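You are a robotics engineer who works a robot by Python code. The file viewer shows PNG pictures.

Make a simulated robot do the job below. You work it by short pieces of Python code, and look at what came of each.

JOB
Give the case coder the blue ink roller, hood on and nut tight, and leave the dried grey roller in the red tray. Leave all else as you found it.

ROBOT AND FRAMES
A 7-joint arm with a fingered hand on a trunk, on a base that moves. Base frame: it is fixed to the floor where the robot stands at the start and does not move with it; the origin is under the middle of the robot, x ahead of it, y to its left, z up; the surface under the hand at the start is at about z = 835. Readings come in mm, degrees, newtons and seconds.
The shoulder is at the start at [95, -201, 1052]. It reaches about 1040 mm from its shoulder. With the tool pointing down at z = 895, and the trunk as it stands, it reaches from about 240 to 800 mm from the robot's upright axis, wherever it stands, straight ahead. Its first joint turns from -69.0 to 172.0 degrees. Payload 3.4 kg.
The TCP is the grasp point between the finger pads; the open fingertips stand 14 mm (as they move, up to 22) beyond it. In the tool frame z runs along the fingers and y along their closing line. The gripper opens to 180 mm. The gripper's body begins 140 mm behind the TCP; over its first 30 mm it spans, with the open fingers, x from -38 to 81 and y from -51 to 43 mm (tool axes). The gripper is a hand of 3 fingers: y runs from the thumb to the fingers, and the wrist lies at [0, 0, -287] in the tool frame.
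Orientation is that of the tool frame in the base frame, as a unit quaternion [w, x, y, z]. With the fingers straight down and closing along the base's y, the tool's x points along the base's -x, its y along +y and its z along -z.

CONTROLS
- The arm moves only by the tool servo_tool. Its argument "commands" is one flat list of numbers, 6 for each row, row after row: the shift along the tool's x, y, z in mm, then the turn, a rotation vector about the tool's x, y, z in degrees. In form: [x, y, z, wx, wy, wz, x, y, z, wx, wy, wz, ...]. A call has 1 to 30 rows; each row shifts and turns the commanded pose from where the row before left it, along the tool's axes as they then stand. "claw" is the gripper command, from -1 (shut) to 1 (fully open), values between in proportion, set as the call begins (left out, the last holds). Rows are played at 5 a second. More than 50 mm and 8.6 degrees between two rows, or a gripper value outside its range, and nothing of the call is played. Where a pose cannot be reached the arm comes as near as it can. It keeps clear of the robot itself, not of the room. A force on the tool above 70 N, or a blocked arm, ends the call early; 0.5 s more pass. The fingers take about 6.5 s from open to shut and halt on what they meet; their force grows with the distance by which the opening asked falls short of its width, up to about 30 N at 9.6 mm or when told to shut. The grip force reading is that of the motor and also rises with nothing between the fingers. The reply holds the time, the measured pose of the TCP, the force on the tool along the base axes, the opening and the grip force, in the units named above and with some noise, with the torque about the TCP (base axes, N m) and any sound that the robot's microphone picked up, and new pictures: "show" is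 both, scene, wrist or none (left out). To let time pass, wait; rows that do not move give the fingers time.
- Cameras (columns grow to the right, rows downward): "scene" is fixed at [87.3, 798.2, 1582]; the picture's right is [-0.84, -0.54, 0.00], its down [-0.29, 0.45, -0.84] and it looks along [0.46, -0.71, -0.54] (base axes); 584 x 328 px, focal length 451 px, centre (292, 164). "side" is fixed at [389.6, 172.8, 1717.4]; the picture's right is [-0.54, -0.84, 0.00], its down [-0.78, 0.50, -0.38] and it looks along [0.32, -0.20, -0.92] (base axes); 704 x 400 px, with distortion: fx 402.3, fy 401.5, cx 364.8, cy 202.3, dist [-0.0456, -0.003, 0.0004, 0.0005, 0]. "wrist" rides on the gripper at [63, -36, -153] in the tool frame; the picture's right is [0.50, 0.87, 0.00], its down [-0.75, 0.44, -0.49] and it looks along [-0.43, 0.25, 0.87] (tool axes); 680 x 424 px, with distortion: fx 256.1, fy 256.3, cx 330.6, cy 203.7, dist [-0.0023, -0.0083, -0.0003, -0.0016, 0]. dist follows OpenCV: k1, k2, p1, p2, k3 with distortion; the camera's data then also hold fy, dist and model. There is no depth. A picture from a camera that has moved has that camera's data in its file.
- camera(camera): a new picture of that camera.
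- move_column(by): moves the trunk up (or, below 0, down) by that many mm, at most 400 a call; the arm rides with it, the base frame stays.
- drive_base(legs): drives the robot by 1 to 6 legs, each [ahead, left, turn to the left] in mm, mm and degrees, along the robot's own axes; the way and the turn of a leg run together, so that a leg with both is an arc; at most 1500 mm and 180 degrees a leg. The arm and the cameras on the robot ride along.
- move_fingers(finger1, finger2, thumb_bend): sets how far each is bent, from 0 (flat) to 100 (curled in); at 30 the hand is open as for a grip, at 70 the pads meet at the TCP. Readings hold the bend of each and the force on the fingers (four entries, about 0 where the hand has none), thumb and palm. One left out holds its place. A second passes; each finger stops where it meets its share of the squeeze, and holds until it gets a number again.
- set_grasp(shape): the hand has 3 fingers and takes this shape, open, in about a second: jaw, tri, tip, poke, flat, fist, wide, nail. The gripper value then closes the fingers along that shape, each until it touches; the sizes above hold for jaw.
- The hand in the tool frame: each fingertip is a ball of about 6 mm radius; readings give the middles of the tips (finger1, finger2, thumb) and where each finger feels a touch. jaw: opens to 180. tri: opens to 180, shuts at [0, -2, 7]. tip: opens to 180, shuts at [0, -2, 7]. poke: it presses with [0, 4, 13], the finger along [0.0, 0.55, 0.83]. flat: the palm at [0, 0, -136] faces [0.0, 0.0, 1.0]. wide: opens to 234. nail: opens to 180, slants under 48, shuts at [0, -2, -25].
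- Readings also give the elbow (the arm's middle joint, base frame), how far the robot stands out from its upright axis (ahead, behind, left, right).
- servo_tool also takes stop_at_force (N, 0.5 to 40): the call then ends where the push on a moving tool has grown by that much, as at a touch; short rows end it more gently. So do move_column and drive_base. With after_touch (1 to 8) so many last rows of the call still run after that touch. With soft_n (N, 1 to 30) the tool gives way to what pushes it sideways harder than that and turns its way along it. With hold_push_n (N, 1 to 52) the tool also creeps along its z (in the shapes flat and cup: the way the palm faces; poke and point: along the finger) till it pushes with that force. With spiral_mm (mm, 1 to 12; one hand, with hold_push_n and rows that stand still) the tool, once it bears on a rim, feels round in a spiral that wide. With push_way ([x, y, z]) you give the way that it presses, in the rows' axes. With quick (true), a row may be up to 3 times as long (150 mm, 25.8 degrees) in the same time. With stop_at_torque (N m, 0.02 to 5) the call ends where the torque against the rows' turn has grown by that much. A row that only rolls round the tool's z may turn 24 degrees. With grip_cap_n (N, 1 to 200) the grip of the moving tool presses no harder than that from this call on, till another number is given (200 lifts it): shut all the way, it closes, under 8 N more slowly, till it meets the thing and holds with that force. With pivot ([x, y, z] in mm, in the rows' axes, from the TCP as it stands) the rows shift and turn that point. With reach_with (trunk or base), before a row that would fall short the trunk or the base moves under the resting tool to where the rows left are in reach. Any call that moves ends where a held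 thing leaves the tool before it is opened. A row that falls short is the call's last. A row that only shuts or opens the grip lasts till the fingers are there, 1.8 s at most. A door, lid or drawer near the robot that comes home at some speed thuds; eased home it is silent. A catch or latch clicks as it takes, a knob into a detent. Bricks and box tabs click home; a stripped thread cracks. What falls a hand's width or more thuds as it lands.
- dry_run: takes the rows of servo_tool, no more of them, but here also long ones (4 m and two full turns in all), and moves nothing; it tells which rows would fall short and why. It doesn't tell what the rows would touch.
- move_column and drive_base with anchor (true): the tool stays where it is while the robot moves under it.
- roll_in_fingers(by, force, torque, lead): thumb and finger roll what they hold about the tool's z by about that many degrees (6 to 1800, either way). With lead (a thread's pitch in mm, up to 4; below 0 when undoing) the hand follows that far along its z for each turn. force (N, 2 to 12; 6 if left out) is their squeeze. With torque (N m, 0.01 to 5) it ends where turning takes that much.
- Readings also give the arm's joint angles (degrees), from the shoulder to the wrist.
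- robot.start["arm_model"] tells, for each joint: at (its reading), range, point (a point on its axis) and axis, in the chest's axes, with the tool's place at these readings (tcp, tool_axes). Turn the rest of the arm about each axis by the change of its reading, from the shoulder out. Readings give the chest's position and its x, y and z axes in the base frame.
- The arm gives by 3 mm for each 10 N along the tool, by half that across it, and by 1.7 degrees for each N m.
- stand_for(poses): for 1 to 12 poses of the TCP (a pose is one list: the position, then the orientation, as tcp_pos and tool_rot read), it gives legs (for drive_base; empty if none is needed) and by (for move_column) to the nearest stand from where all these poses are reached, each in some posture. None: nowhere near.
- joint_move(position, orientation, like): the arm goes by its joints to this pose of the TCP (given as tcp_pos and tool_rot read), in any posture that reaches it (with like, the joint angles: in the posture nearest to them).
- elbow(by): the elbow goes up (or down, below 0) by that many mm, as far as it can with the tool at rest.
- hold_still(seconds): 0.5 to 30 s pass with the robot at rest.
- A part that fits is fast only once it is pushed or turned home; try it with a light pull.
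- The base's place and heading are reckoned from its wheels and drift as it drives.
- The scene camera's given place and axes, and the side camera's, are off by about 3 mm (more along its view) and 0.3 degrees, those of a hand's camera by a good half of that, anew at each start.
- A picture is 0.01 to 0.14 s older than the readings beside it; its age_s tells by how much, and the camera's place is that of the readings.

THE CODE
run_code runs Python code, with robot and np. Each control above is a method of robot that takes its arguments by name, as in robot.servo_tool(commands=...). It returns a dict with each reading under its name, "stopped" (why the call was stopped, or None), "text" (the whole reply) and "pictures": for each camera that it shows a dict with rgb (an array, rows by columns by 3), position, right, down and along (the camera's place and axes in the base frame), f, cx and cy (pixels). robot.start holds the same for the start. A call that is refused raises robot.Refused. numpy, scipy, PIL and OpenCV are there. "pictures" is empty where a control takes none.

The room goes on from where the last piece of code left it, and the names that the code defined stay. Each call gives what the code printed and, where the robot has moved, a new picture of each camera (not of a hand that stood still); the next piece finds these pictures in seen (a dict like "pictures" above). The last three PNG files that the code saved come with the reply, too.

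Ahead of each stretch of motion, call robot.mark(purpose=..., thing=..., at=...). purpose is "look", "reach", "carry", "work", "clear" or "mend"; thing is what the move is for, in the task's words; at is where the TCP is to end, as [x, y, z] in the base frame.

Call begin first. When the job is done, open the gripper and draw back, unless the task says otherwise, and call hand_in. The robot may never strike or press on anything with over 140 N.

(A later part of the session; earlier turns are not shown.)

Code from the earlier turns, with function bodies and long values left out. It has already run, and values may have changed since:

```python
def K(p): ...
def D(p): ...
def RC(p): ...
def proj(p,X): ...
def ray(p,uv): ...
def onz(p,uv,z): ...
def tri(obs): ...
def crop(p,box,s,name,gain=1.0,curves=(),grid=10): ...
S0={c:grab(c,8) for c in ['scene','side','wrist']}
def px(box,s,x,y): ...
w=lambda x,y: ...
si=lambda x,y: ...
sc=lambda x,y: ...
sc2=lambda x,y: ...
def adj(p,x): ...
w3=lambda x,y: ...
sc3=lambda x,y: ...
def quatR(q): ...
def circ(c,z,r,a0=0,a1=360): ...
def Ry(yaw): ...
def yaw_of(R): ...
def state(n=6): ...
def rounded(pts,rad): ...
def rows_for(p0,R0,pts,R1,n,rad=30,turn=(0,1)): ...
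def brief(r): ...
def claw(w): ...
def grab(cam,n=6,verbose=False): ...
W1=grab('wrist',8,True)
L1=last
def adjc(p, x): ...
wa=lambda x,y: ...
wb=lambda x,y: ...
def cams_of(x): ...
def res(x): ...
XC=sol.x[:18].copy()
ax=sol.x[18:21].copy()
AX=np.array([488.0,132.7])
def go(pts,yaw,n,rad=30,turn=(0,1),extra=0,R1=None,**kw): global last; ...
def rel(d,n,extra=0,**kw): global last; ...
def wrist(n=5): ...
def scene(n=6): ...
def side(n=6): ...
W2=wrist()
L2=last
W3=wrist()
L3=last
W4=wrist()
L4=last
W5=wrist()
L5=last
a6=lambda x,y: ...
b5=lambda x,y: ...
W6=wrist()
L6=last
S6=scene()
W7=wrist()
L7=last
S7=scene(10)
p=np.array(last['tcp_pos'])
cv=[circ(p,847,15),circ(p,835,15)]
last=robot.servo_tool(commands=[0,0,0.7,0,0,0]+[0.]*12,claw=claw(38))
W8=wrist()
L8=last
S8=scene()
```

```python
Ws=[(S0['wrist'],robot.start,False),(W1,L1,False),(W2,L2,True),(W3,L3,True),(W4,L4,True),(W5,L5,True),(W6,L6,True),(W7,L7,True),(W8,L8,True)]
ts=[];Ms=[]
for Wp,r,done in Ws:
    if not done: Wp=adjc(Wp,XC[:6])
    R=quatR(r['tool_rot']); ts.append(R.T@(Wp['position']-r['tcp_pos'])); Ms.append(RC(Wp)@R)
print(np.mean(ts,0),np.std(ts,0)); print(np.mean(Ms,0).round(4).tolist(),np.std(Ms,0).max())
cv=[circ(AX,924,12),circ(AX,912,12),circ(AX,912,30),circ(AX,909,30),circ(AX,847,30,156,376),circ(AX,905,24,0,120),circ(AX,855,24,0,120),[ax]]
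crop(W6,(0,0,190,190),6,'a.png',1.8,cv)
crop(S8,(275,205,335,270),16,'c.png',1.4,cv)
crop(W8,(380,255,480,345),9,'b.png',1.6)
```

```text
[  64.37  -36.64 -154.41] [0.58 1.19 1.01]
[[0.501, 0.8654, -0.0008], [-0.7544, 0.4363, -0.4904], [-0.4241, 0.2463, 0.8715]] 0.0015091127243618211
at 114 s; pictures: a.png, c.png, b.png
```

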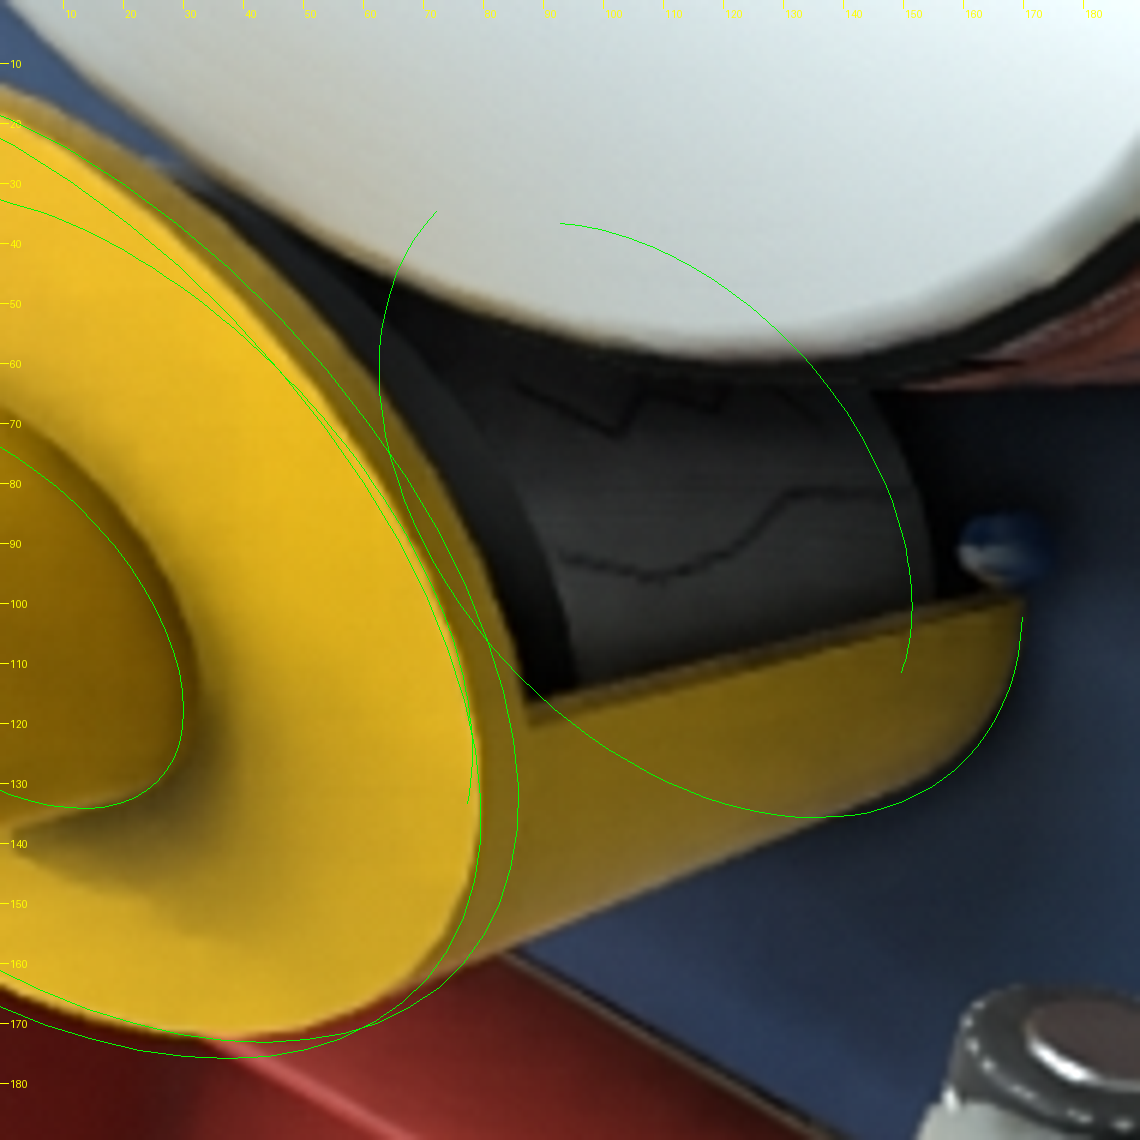

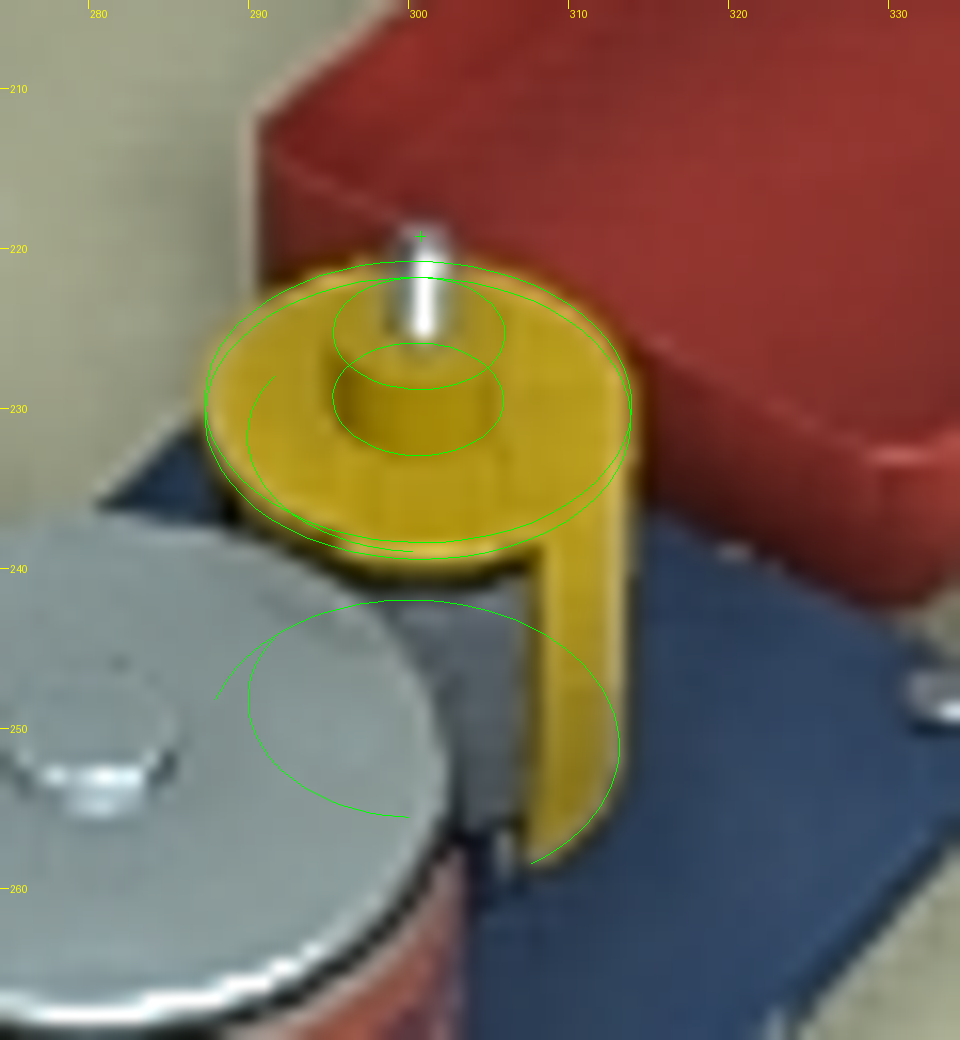

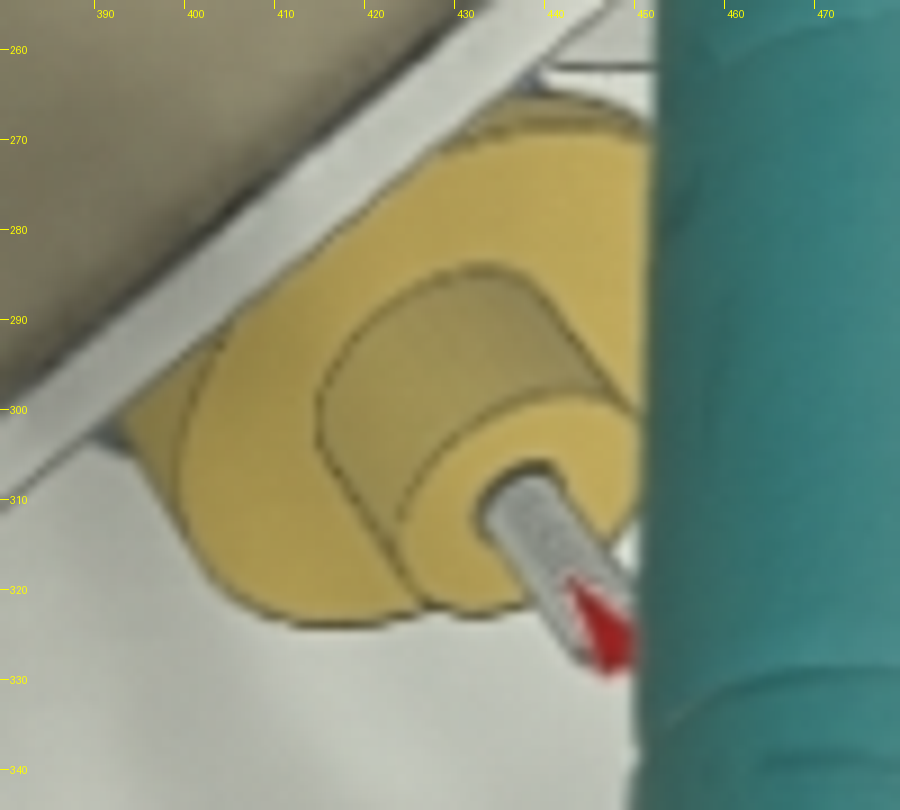

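```python
TC=np.mean(ts,0); u_,_,vt_=np.linalg.svd(np.mean(Ms,0)); MC=u_@vt_
def wrist(n=5):
    p=grab('wrist',n); R=quatR(last['tool_rot']); q=dict(p)
    a=adjc(p,XC[:6]); q['position']=np.array(last['tcp_pos'])+R@TC; q['right'],q['down'],q['along']=MC@R.T
    print('tcp by cam',np.array(last['tcp_pos'])+a['position']-q['position']); q['L']=last
    return q
YAW=-123.4
robot.mark(purpose='reach',thing='hood',at=[488,133,927])
p=np.array(last['tcp_pos'])
go([[p[0],p[1],985],[*AX,990],[*AX,926.8]],YAW,18,rad=[70,32],turn=(0.15,0.85))
W9=wrist(); S9=scene()
cv=[circ(AX,925,12),circ(AX,912,30),[ax]]
crop(W9,(270,100,390,230),8,'a.png',1.8,cv)
crop(S9,(265,185,345,265),12,'c.png',1.4,cv)
```

```text
t 119.2 stop None | pos [487.4, 133.2, 927.9] yaw -123.3 zax [0. 0.] | F [-0.4, 0.5, 4.9] M [0.04, 0.05, -0.01] | w 37.6 gf 0.0
   tips [[22.8, 11.7, 7.2], [-21.5, 12.9, 7.5], [-0.1, -24.6, 7.9]] ff [1.2, 0.3, 0.0, 0.0, 2.8, 0.0] q [122.7, 7.2, -86.4, 86.9, -72.8, 96.7, -65.4]
tcp by cam [488.42 132.01 927.14]
at 119 s; pictures: scene, wrist, side, a.png, c.png
```

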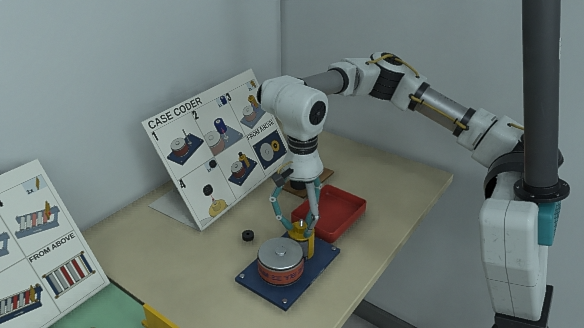

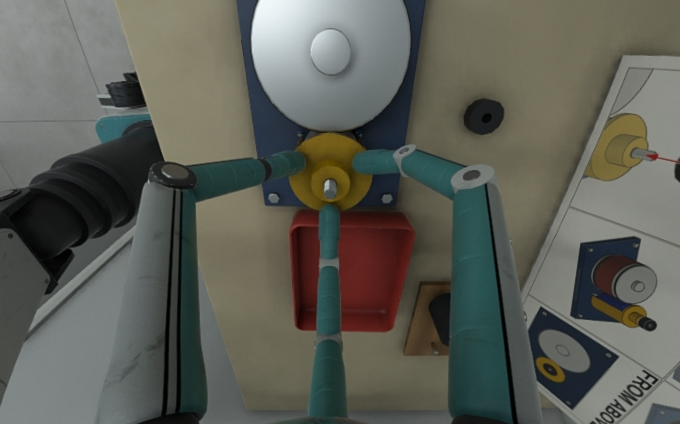

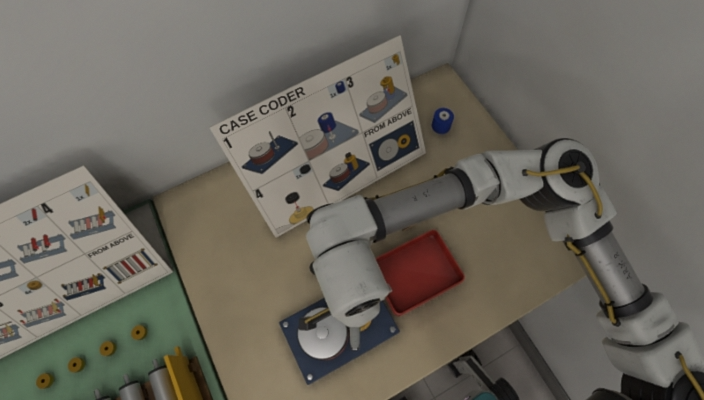

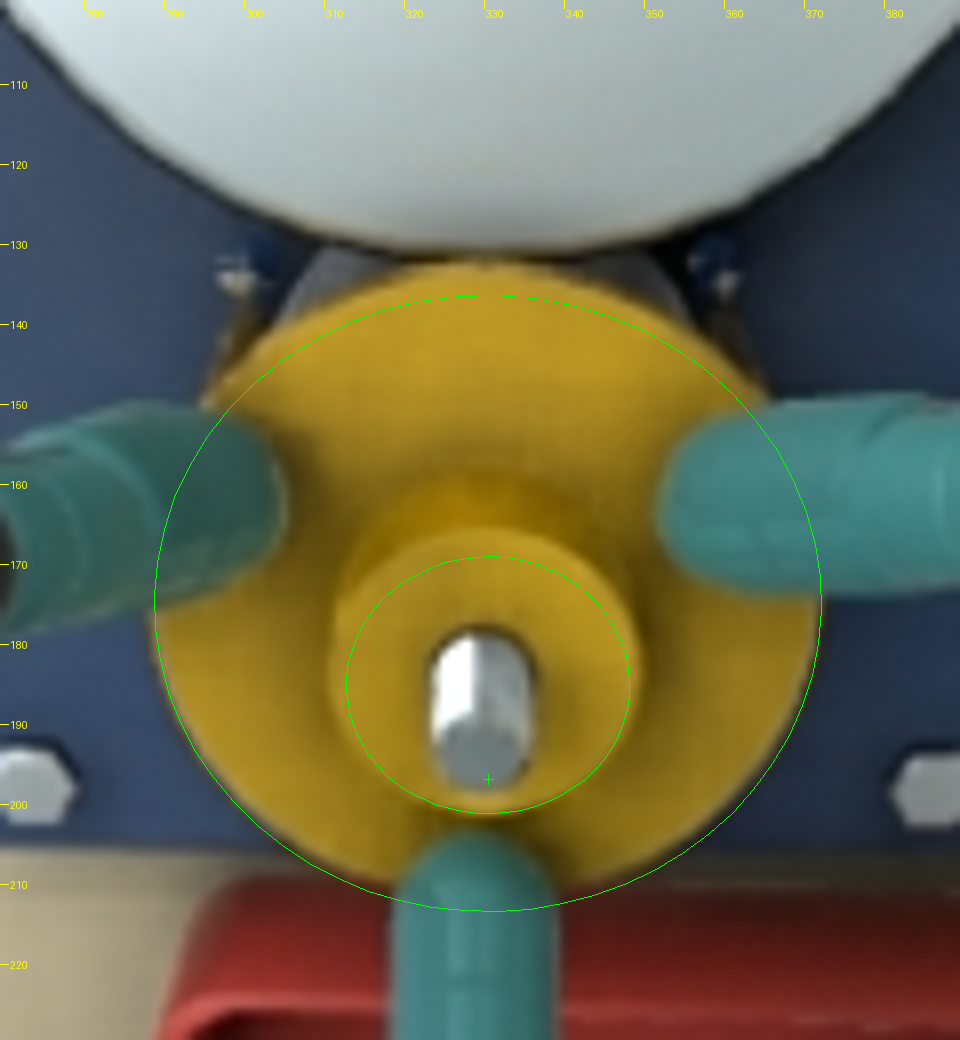

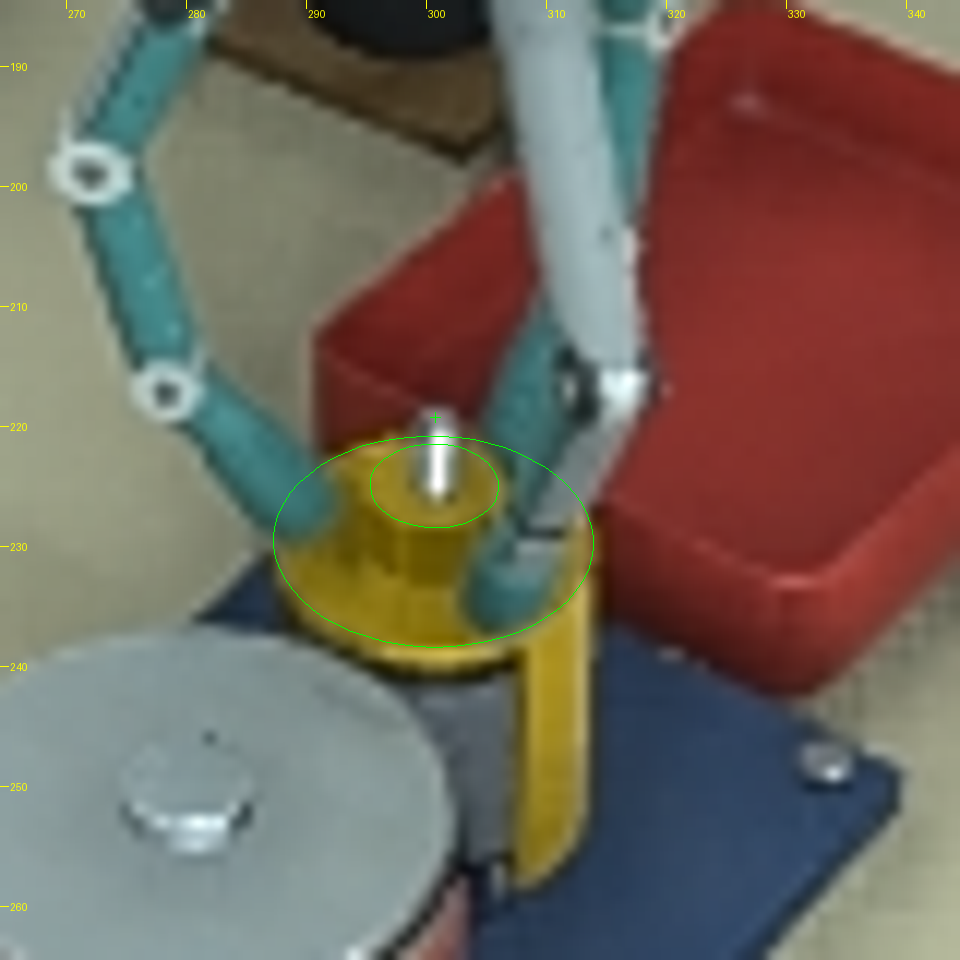

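```python
last=robot.servo_tool(commands=[0,0,-1.5,0,0,0]+[0.]*24,claw=-1,grip_cap_n=14); brief(last); print(last.get('mean force'),last.get('touch'))
W10=wrist()
crop(W10,(270,100,390,230),8,'a.png',1.8)
```

```text
t 121.9 stop None | pos [487.3, 132.7, 928.3] yaw -123.3 zax [0. 0.] | F [-0.5, -0.9, -0.1] M [0.0, -0.01, -0.02] | w 23.6 gf 13.7
   tips [[13.8, 9.5, 6.9], [-13.0, 7.9, 6.5], [-0.5, -14.9, 6.0]] ff [14.1, 11.6, 0.0, 0.0, 12.5, 0.0] q [122.8, 7.3, -86.3, 86.9, -72.8, 96.8, -65.4]
[-0.24, -0.14, 0.35] [[12.2, 7.2, 6.6], [-10.2, 8.5, 6.9], [0.0, -11.0, 6.6]]
tcp by cam [487.22 133.51 927.74]
at 122 s; pictures: scene, wrist, side, a.png
```

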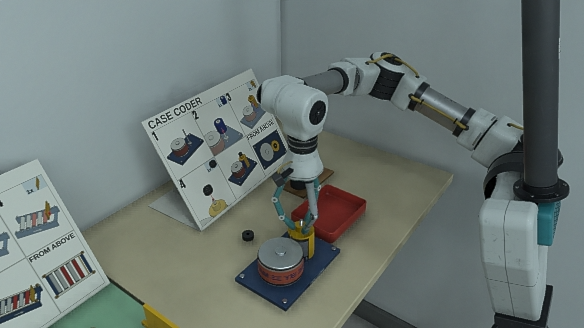

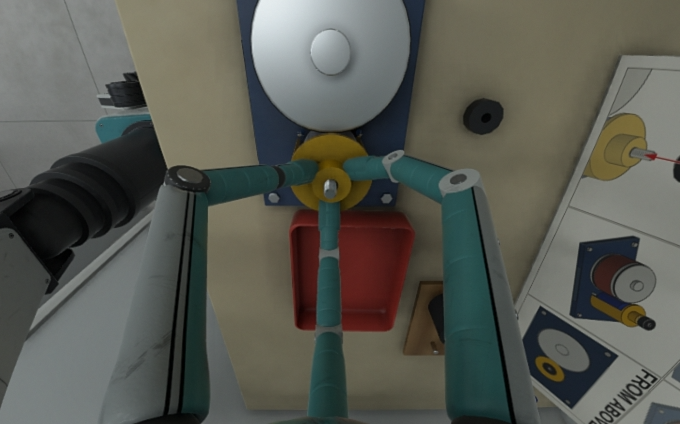

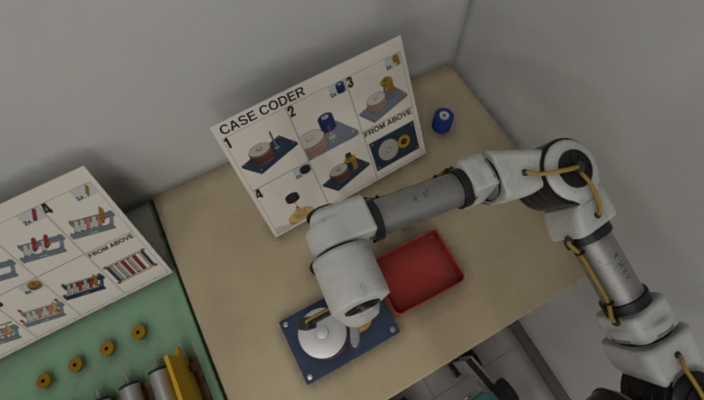

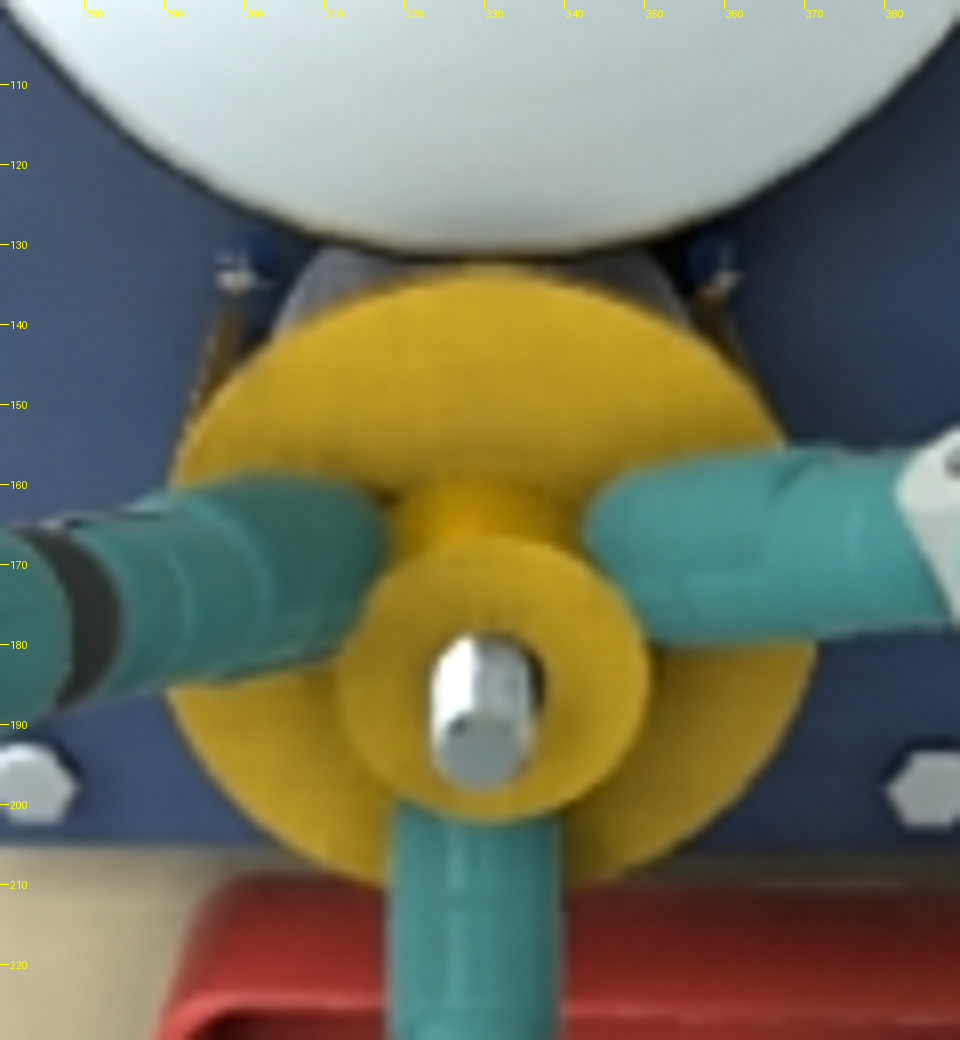

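```python
HOODP=np.array([635,65.])
robot.mark(purpose='carry',thing='hood',at=[635,65,918])
L10=last
rel([0,0,40],8,stop_at_force=10)
W11=wrist(); S11=scene()
if not last['stopped'] and last['gripper_width']>20:
    p=np.array(last['tcp_pos'])
    go([[p[0],p[1],1052],[*HOODP,1045],[*HOODP,928]],YAW,20,rad=[35,70])
    W12=wrist(); S12=scene(); SI12=side()
    crop(W12,(270,100,390,230),6,'a.png',1.8)
    crop(S12,(225,165,345,275),9,'c.png',1.4)
crop(W11,(270,100,390,230),6,'b.png',1.8)
```

```text
t 124.0 stop None | pos [488.2, 133.2, 968.1] yaw -123.3 zax [0. 0.] | F [-0.5, -0.8, -0.3] M [-0.01, -0.01, 0.01] | w 23.4 gf 14.0
   tips [[15.5, 8.8, 7.2], [-12.4, 9.1, 7.1], [0.0, -14.1, 5.9]] ff [13.9, 11.7, 0.0, 0.1, 11.3, 0.1] q [125.5, 6.6, -84.2, 83.7, -70.5, 100.0, -66.8]
tcp by cam [488.22 133.21 968.14]
t 128.5 stop None | pos [636.2, 64.6, 928.4] yaw -123.3 zax [0. 0.] | F [-1.1, 0.7, -0.6] M [0.0, -0.02, 0.03] | w 23.0 gf 14.4
   tips [[13.3, 9.6, 6.6], [-13.8, 8.8, 6.8], [0.4, -14.7, 5.7]] ff [13.9, 12.5, 0.0, 0.1, 10.1, 0.0] q [124.7, 11.1, -96.3, 66.6, -71.5, 95.5, -91.2]
tcp by cam [636.62  64.21 926.24]
at 129 s; pictures: scene, wrist, side, a.png, c.png, b.png
```

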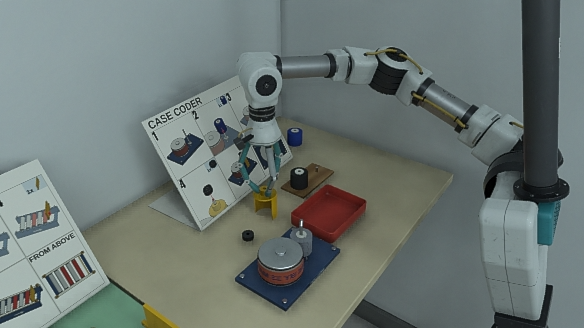

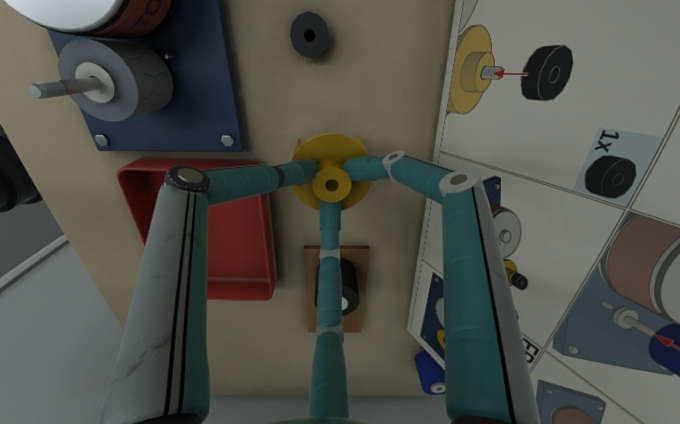

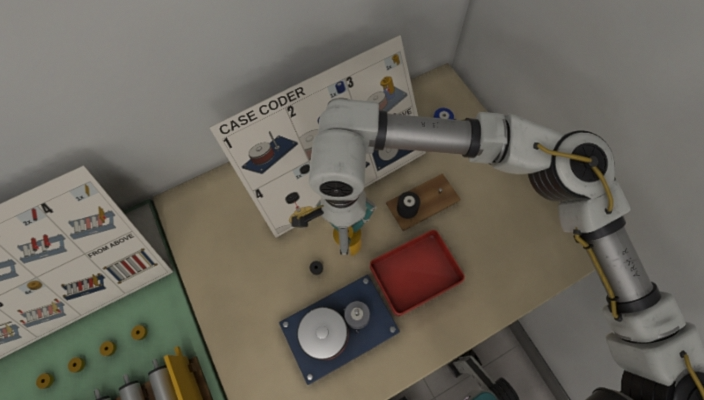

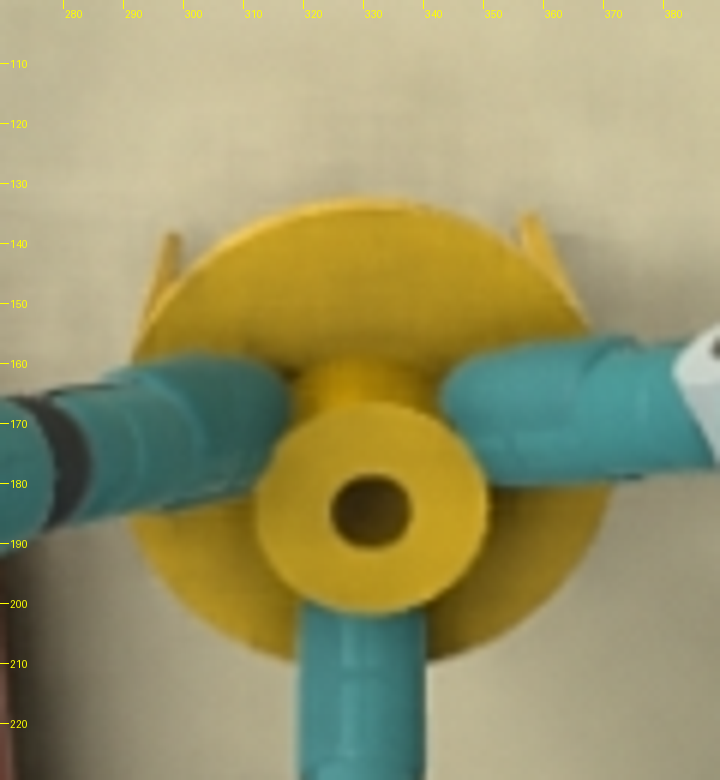

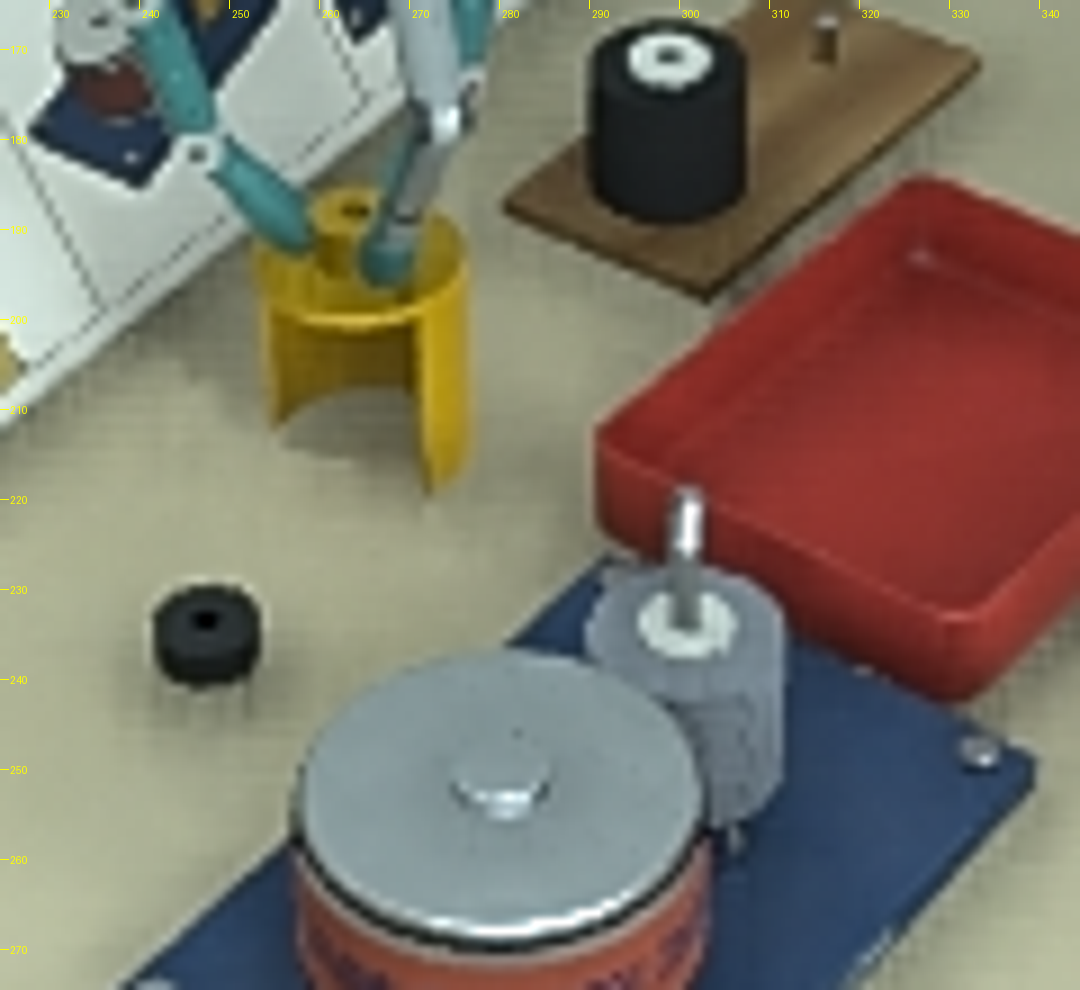

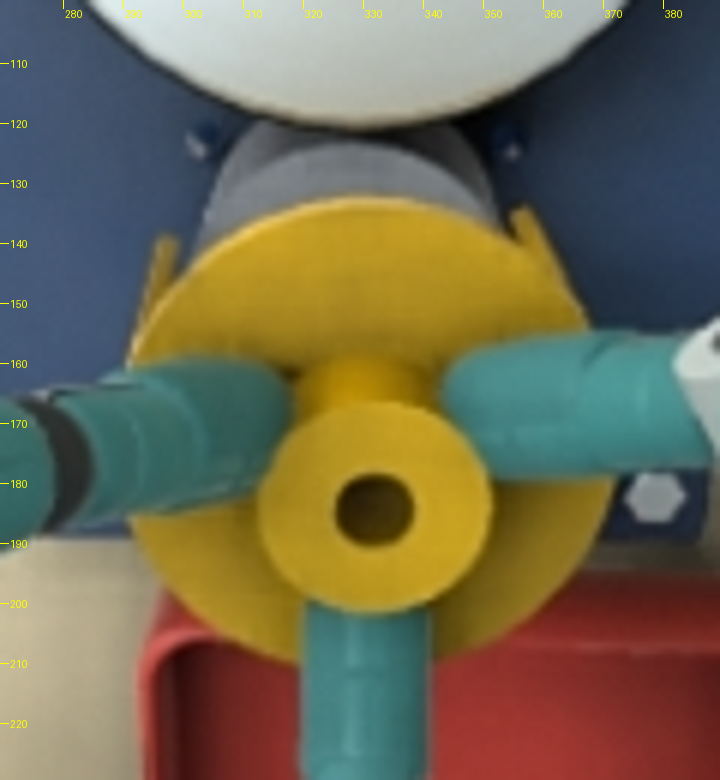

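```python
rel([0,0,-15],8,stop_at_force=2.5)
if last['stopped']:
    W13=wrist()
    robot.mark(purpose='clear',thing='hood',at=[636,65,950])
    last=robot.servo_tool(commands=[0,0,-1.2,0,0,0]+[0.]*6,claw=claw(36)); brief(last)
W14=wrist(); S14=scene()
crop(W14,(270,100,390,230),6,'a.png',1.8)
cv=[circ(AX,900,24),circ(AX,901,11),circ(AX,852,24),circ(AX,940,3),circ([492.2,209],903,51)]
crop(S14,(225,165,345,275),9,'c.png',1.4,cv)
crop(W14,(10,0,200,160),6,'b.png',1.8,cv)
```

```text
t 131.0 stop stopped in row 8: the force on the tool changed by as much as was asked; the commanded pose now lies on the row's line, as far along as the tool got | pos [635.1, 64.1, 915.7] yaw -123.3 zax [0. 0.] | F [-0.5, 0.4, 0.9] M [-0.03, -0.03, 0.02] | w 23.0 gf 14.3
   tips [[13.9, 9.0, 6.9], [-13.0, 8.3, 6.3], [0.4, -14.7, 5.7]] ff [14.7, 13.5, 0.0, 0.0, 10.2, 0.1] q [123.7, 11.2, -96.6, 67.5, -72.2, 94.5, -90.7]
tcp by cam [635.22  65.81 914.94]
t 132.1 stop None | pos [635.6, 64.6, 915.9] yaw -123.3 zax [0. 0.] | F [0.8, -0.9, -0.2] M [0.01, 0.02, 0.02] | w 35.3 gf 0.1
   tips [[20.6, 12.4, 6.9], [-19.7, 11.6, 6.9], [0.6, -22.7, 7.4]] ff [0.0, 0.0, 0.0, 0.1, 0.0, 0.0] q [123.8, 11.3, -96.5, 67.6, -72.2, 94.6, -90.7]
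tcp by cam [636.02  63.41 915.34]
at 132 s; pictures: scene, wrist, side, a.png, c.png, b.png
```

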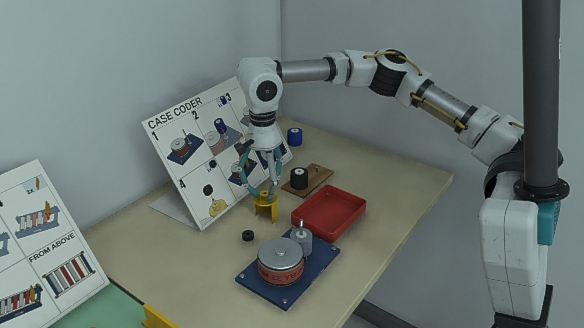

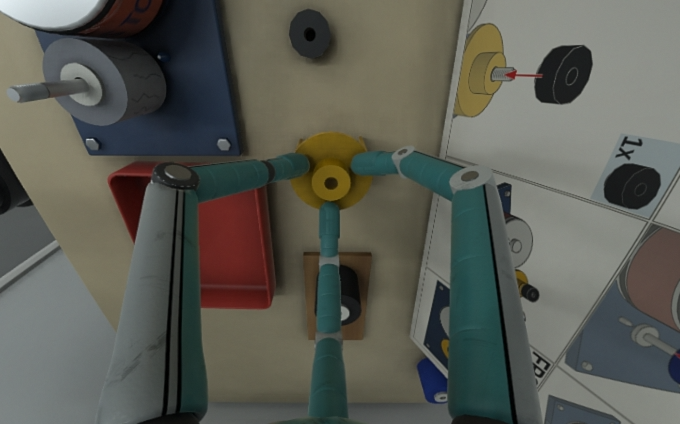

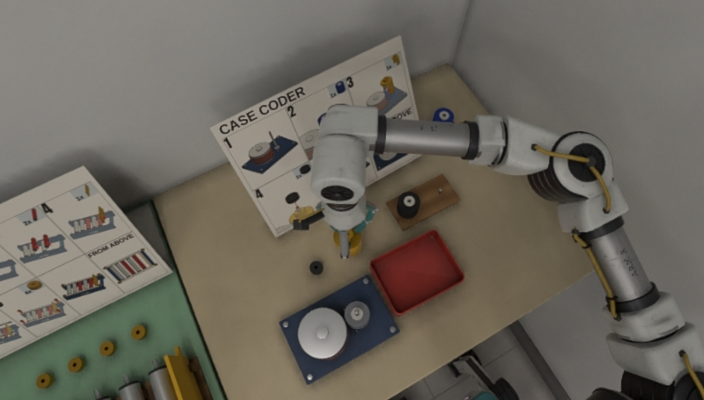

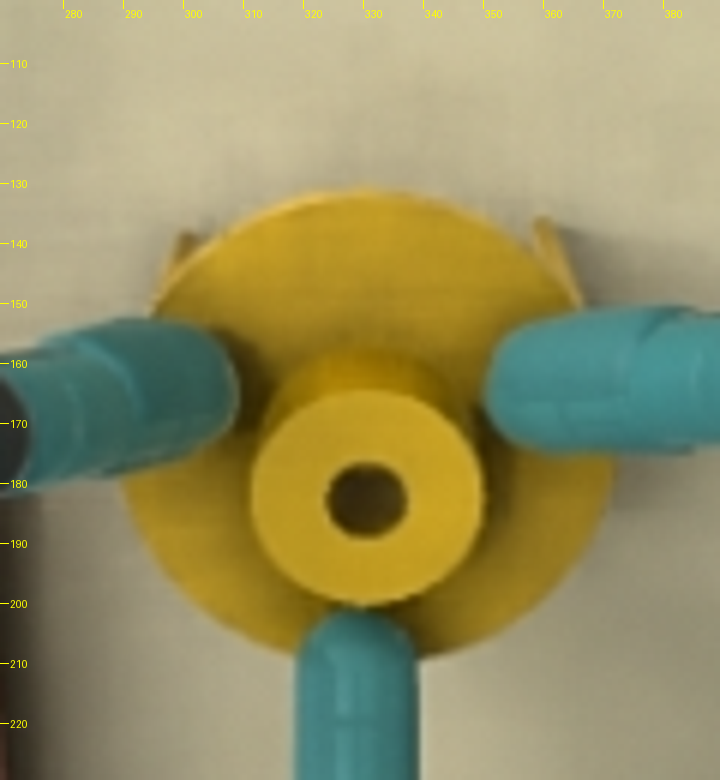

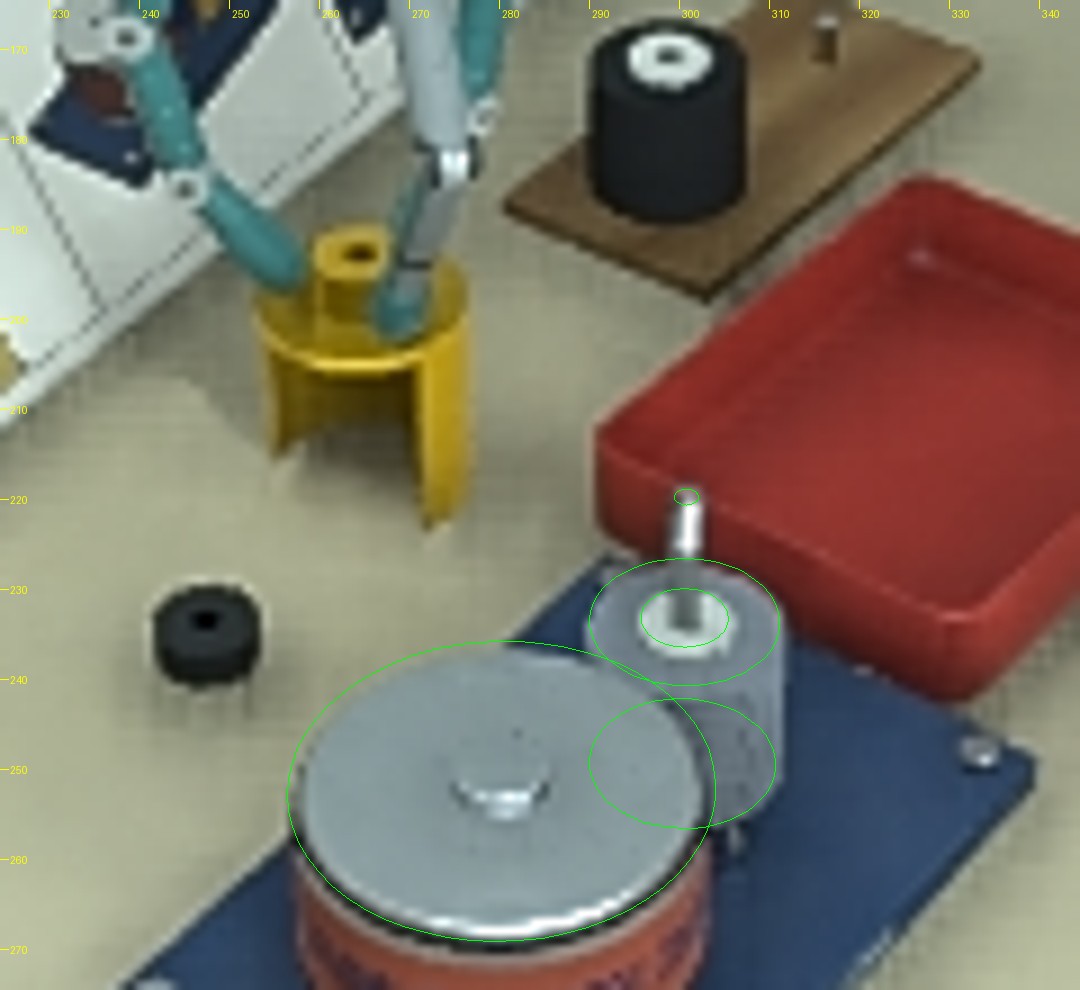

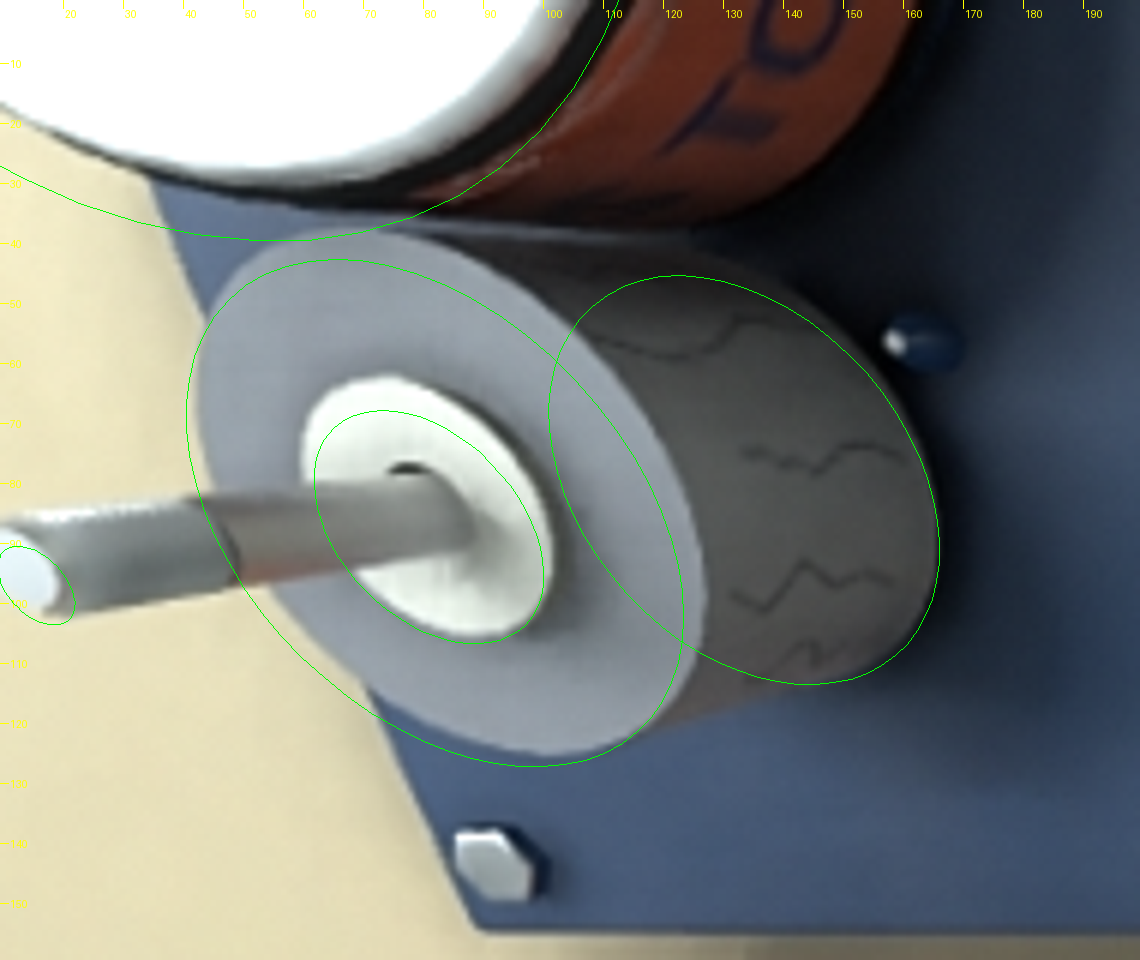

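```python
L14=last
robot.mark(purpose='reach',thing='dried grey roller',at=[488,133,890])
p=np.array(last['tcp_pos']); AX=np.array([487.8,133.2])
go([[p[0],p[1],985],[*AX,990],[*AX,890]],YAW,16,rad=[55,35],claw=claw(62))
W15=wrist(); S15=scene()
cv=[circ(AX,898,24.5),circ(AX,900,11.5),circ(AX,940,3)]
crop(W15,(260,110,400,260),7,'a.png',1.8,cv)
crop(S15,(265,185,345,275),11,'c.png',1.4,cv)
```

```text
t 135.7 stop None | pos [488.0, 134.3, 890.8] yaw -123.3 zax [0. 0.] | F [-0.2, -0.6, 0.0] M [0.03, 0.01, 0.01] | w 60.6 gf 0.0
   tips [[32.6, 18.0, 7.1], [-31.9, 17.4, 7.6], [0.2, -37.2, 6.8]] ff [0.0, 0.1, 0.0, 0.0, 0.1, 0.1] q [124.9, 7.6, -94.6, 89.3, -70.3, 88.7, -66.0]
tcp by cam [489.11 133.01 890.14]
at 136 s; pictures: scene, wrist, side, a.png, c.png
```

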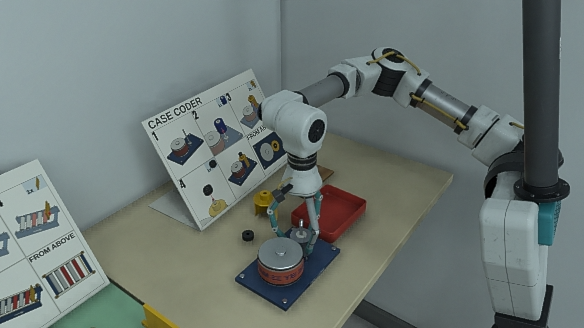

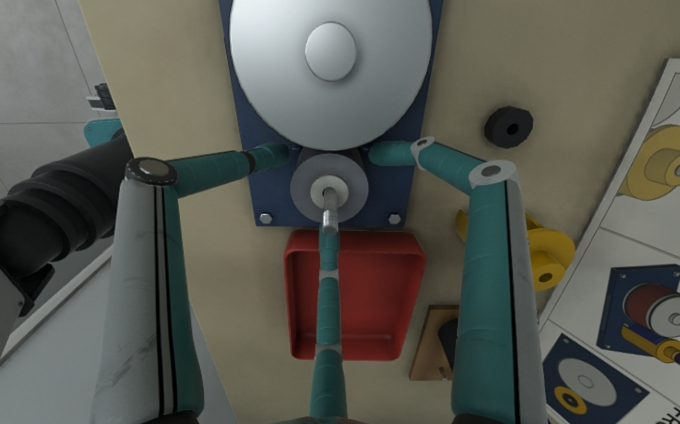

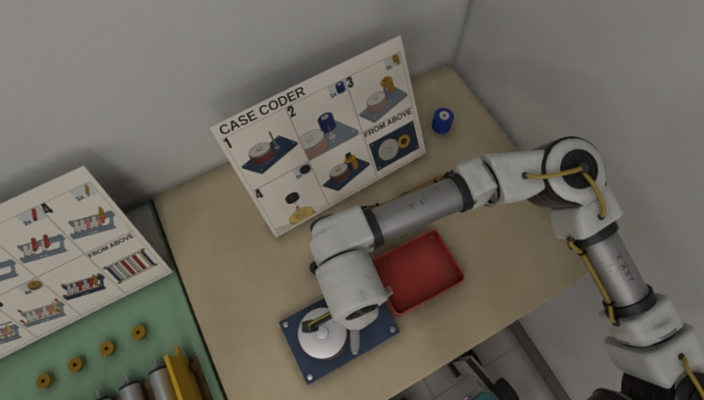

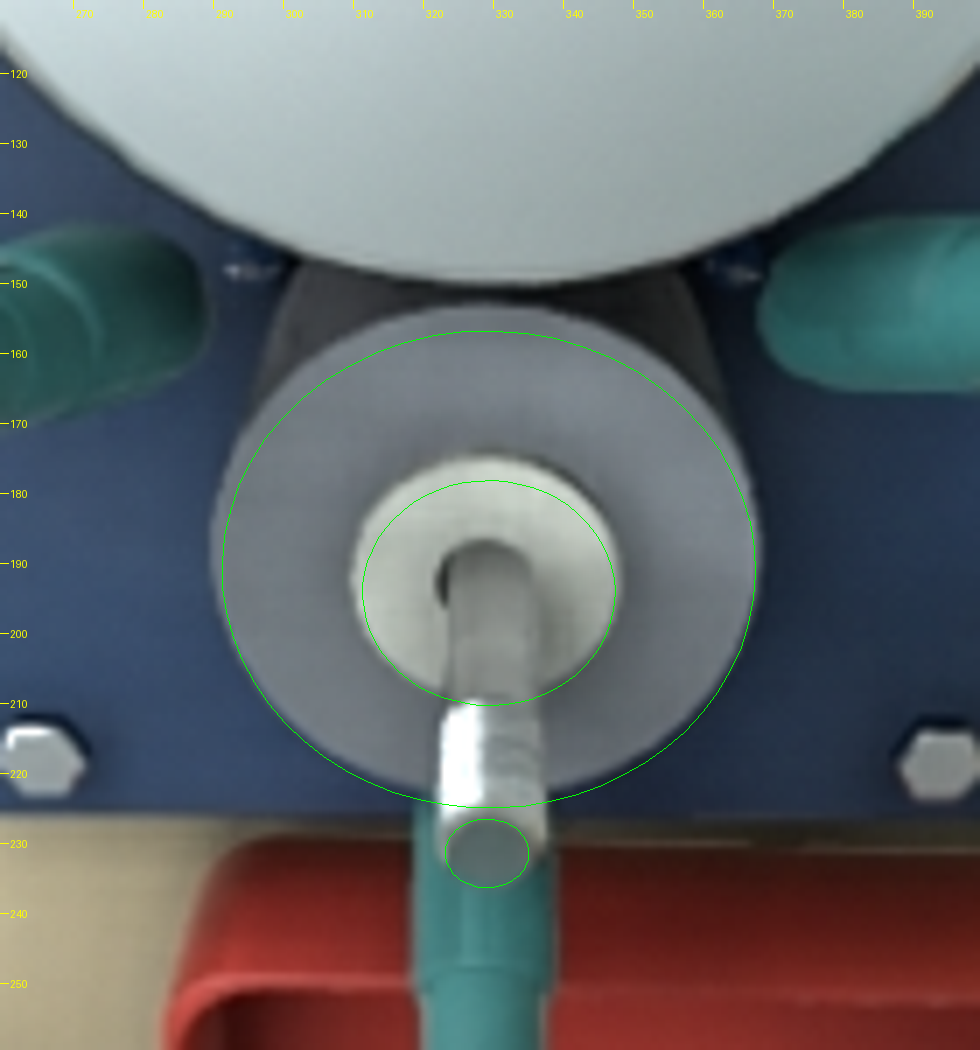

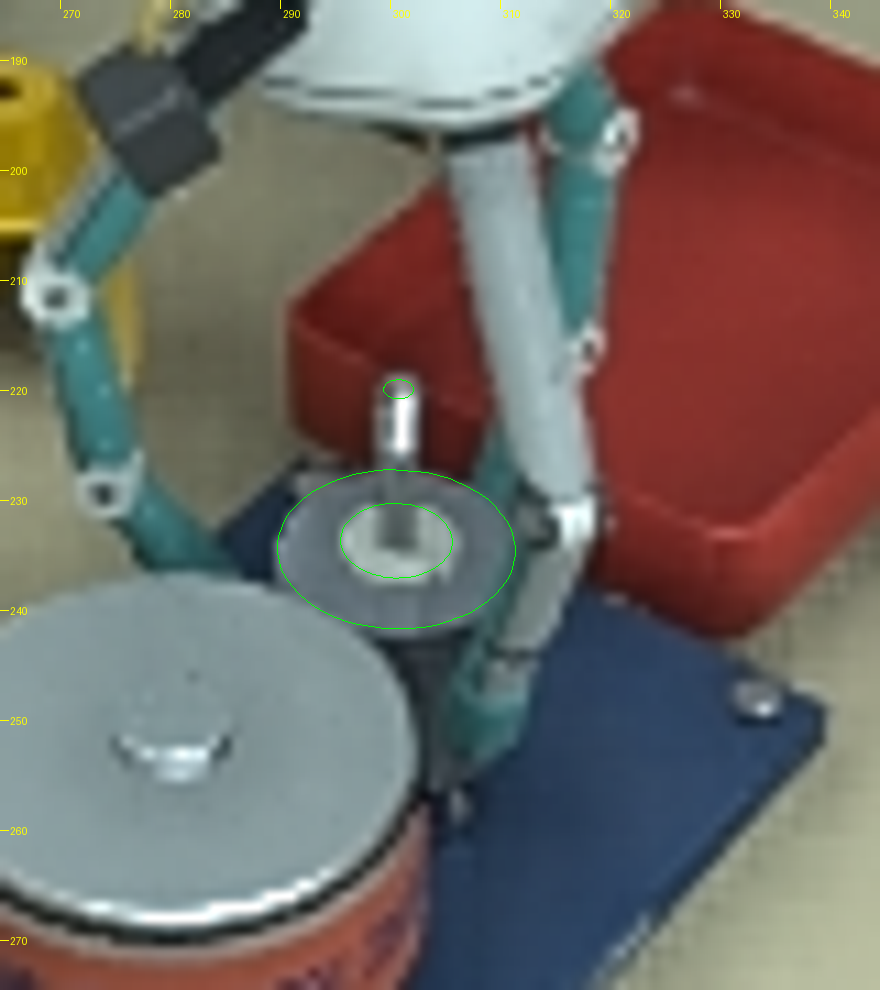

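```python
last=robot.servo_tool(commands=[0.]*6,claw=-1,grip_cap_n=14); brief(last); print(last.get('mean force'),last.get('touch'))
W16=wrist(); L16=last
crop(W16,(260,110,400,260),6,'a.png',1.8)
if 42<last['gripper_width']<52 and min(np.array(last['finger forces'])[[0,1,4]])>3:
    robot.mark(purpose='carry',thing='dried grey roller',at=[499,-26,877])
    rel([0,0,30],6,stop_at_force=12)
    W17=wrist(); crop(W17,(260,110,400,260),6,'b.png',1.8)
    crop(scene(),(265,185,345,275),9,'c.png',1.4)
```

```text
t 136.9 stop None | pos [487.6, 133.6, 889.6] yaw -123.3 zax [0. 0.] | F [-0.1, 0.3, 0.2] M [0.0, 0.04, 0.0] | w 46.1 gf 13.7
   tips [[24.0, 14.1, 6.9], [-25.9, 15.4, 7.1], [0.5, -27.0, 6.0]] ff [11.5, 12.6, 0.0, 0.1, 12.4, 0.1] q [124.9, 7.5, -94.6, 89.1, -70.3, 88.7, -66.0]
[-0.08, 0.48, 0.0] [[20.0, 12.4, 6.6], [-22.6, 13.9, 7.3], [-0.8, -24.1, 6.2]]
tcp by cam [488.22 133.81 890.04]
t 138.8 stop None | pos [487.2, 134.7, 918.8] yaw -123.3 zax [0. 0.] | F [0.5, 3.1, -1.1] M [0.0, -0.02, -0.04] | w 46.0 gf 13.6
   tips [[24.0, 14.1, 6.9], [-25.9, 15.4, 7.1], [0.5, -27.0, 6.0]] ff [13.3, 13.7, 0.0, 0.0, 13.3, 0.1] q [126.8, 7.6, -92.8, 87.7, -68.6, 91.2, -66.8]
tcp by cam [488.21 134.71 918.84]
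at 139 s; pictures: scene, wrist, side, a.png, b.png, c.png
```

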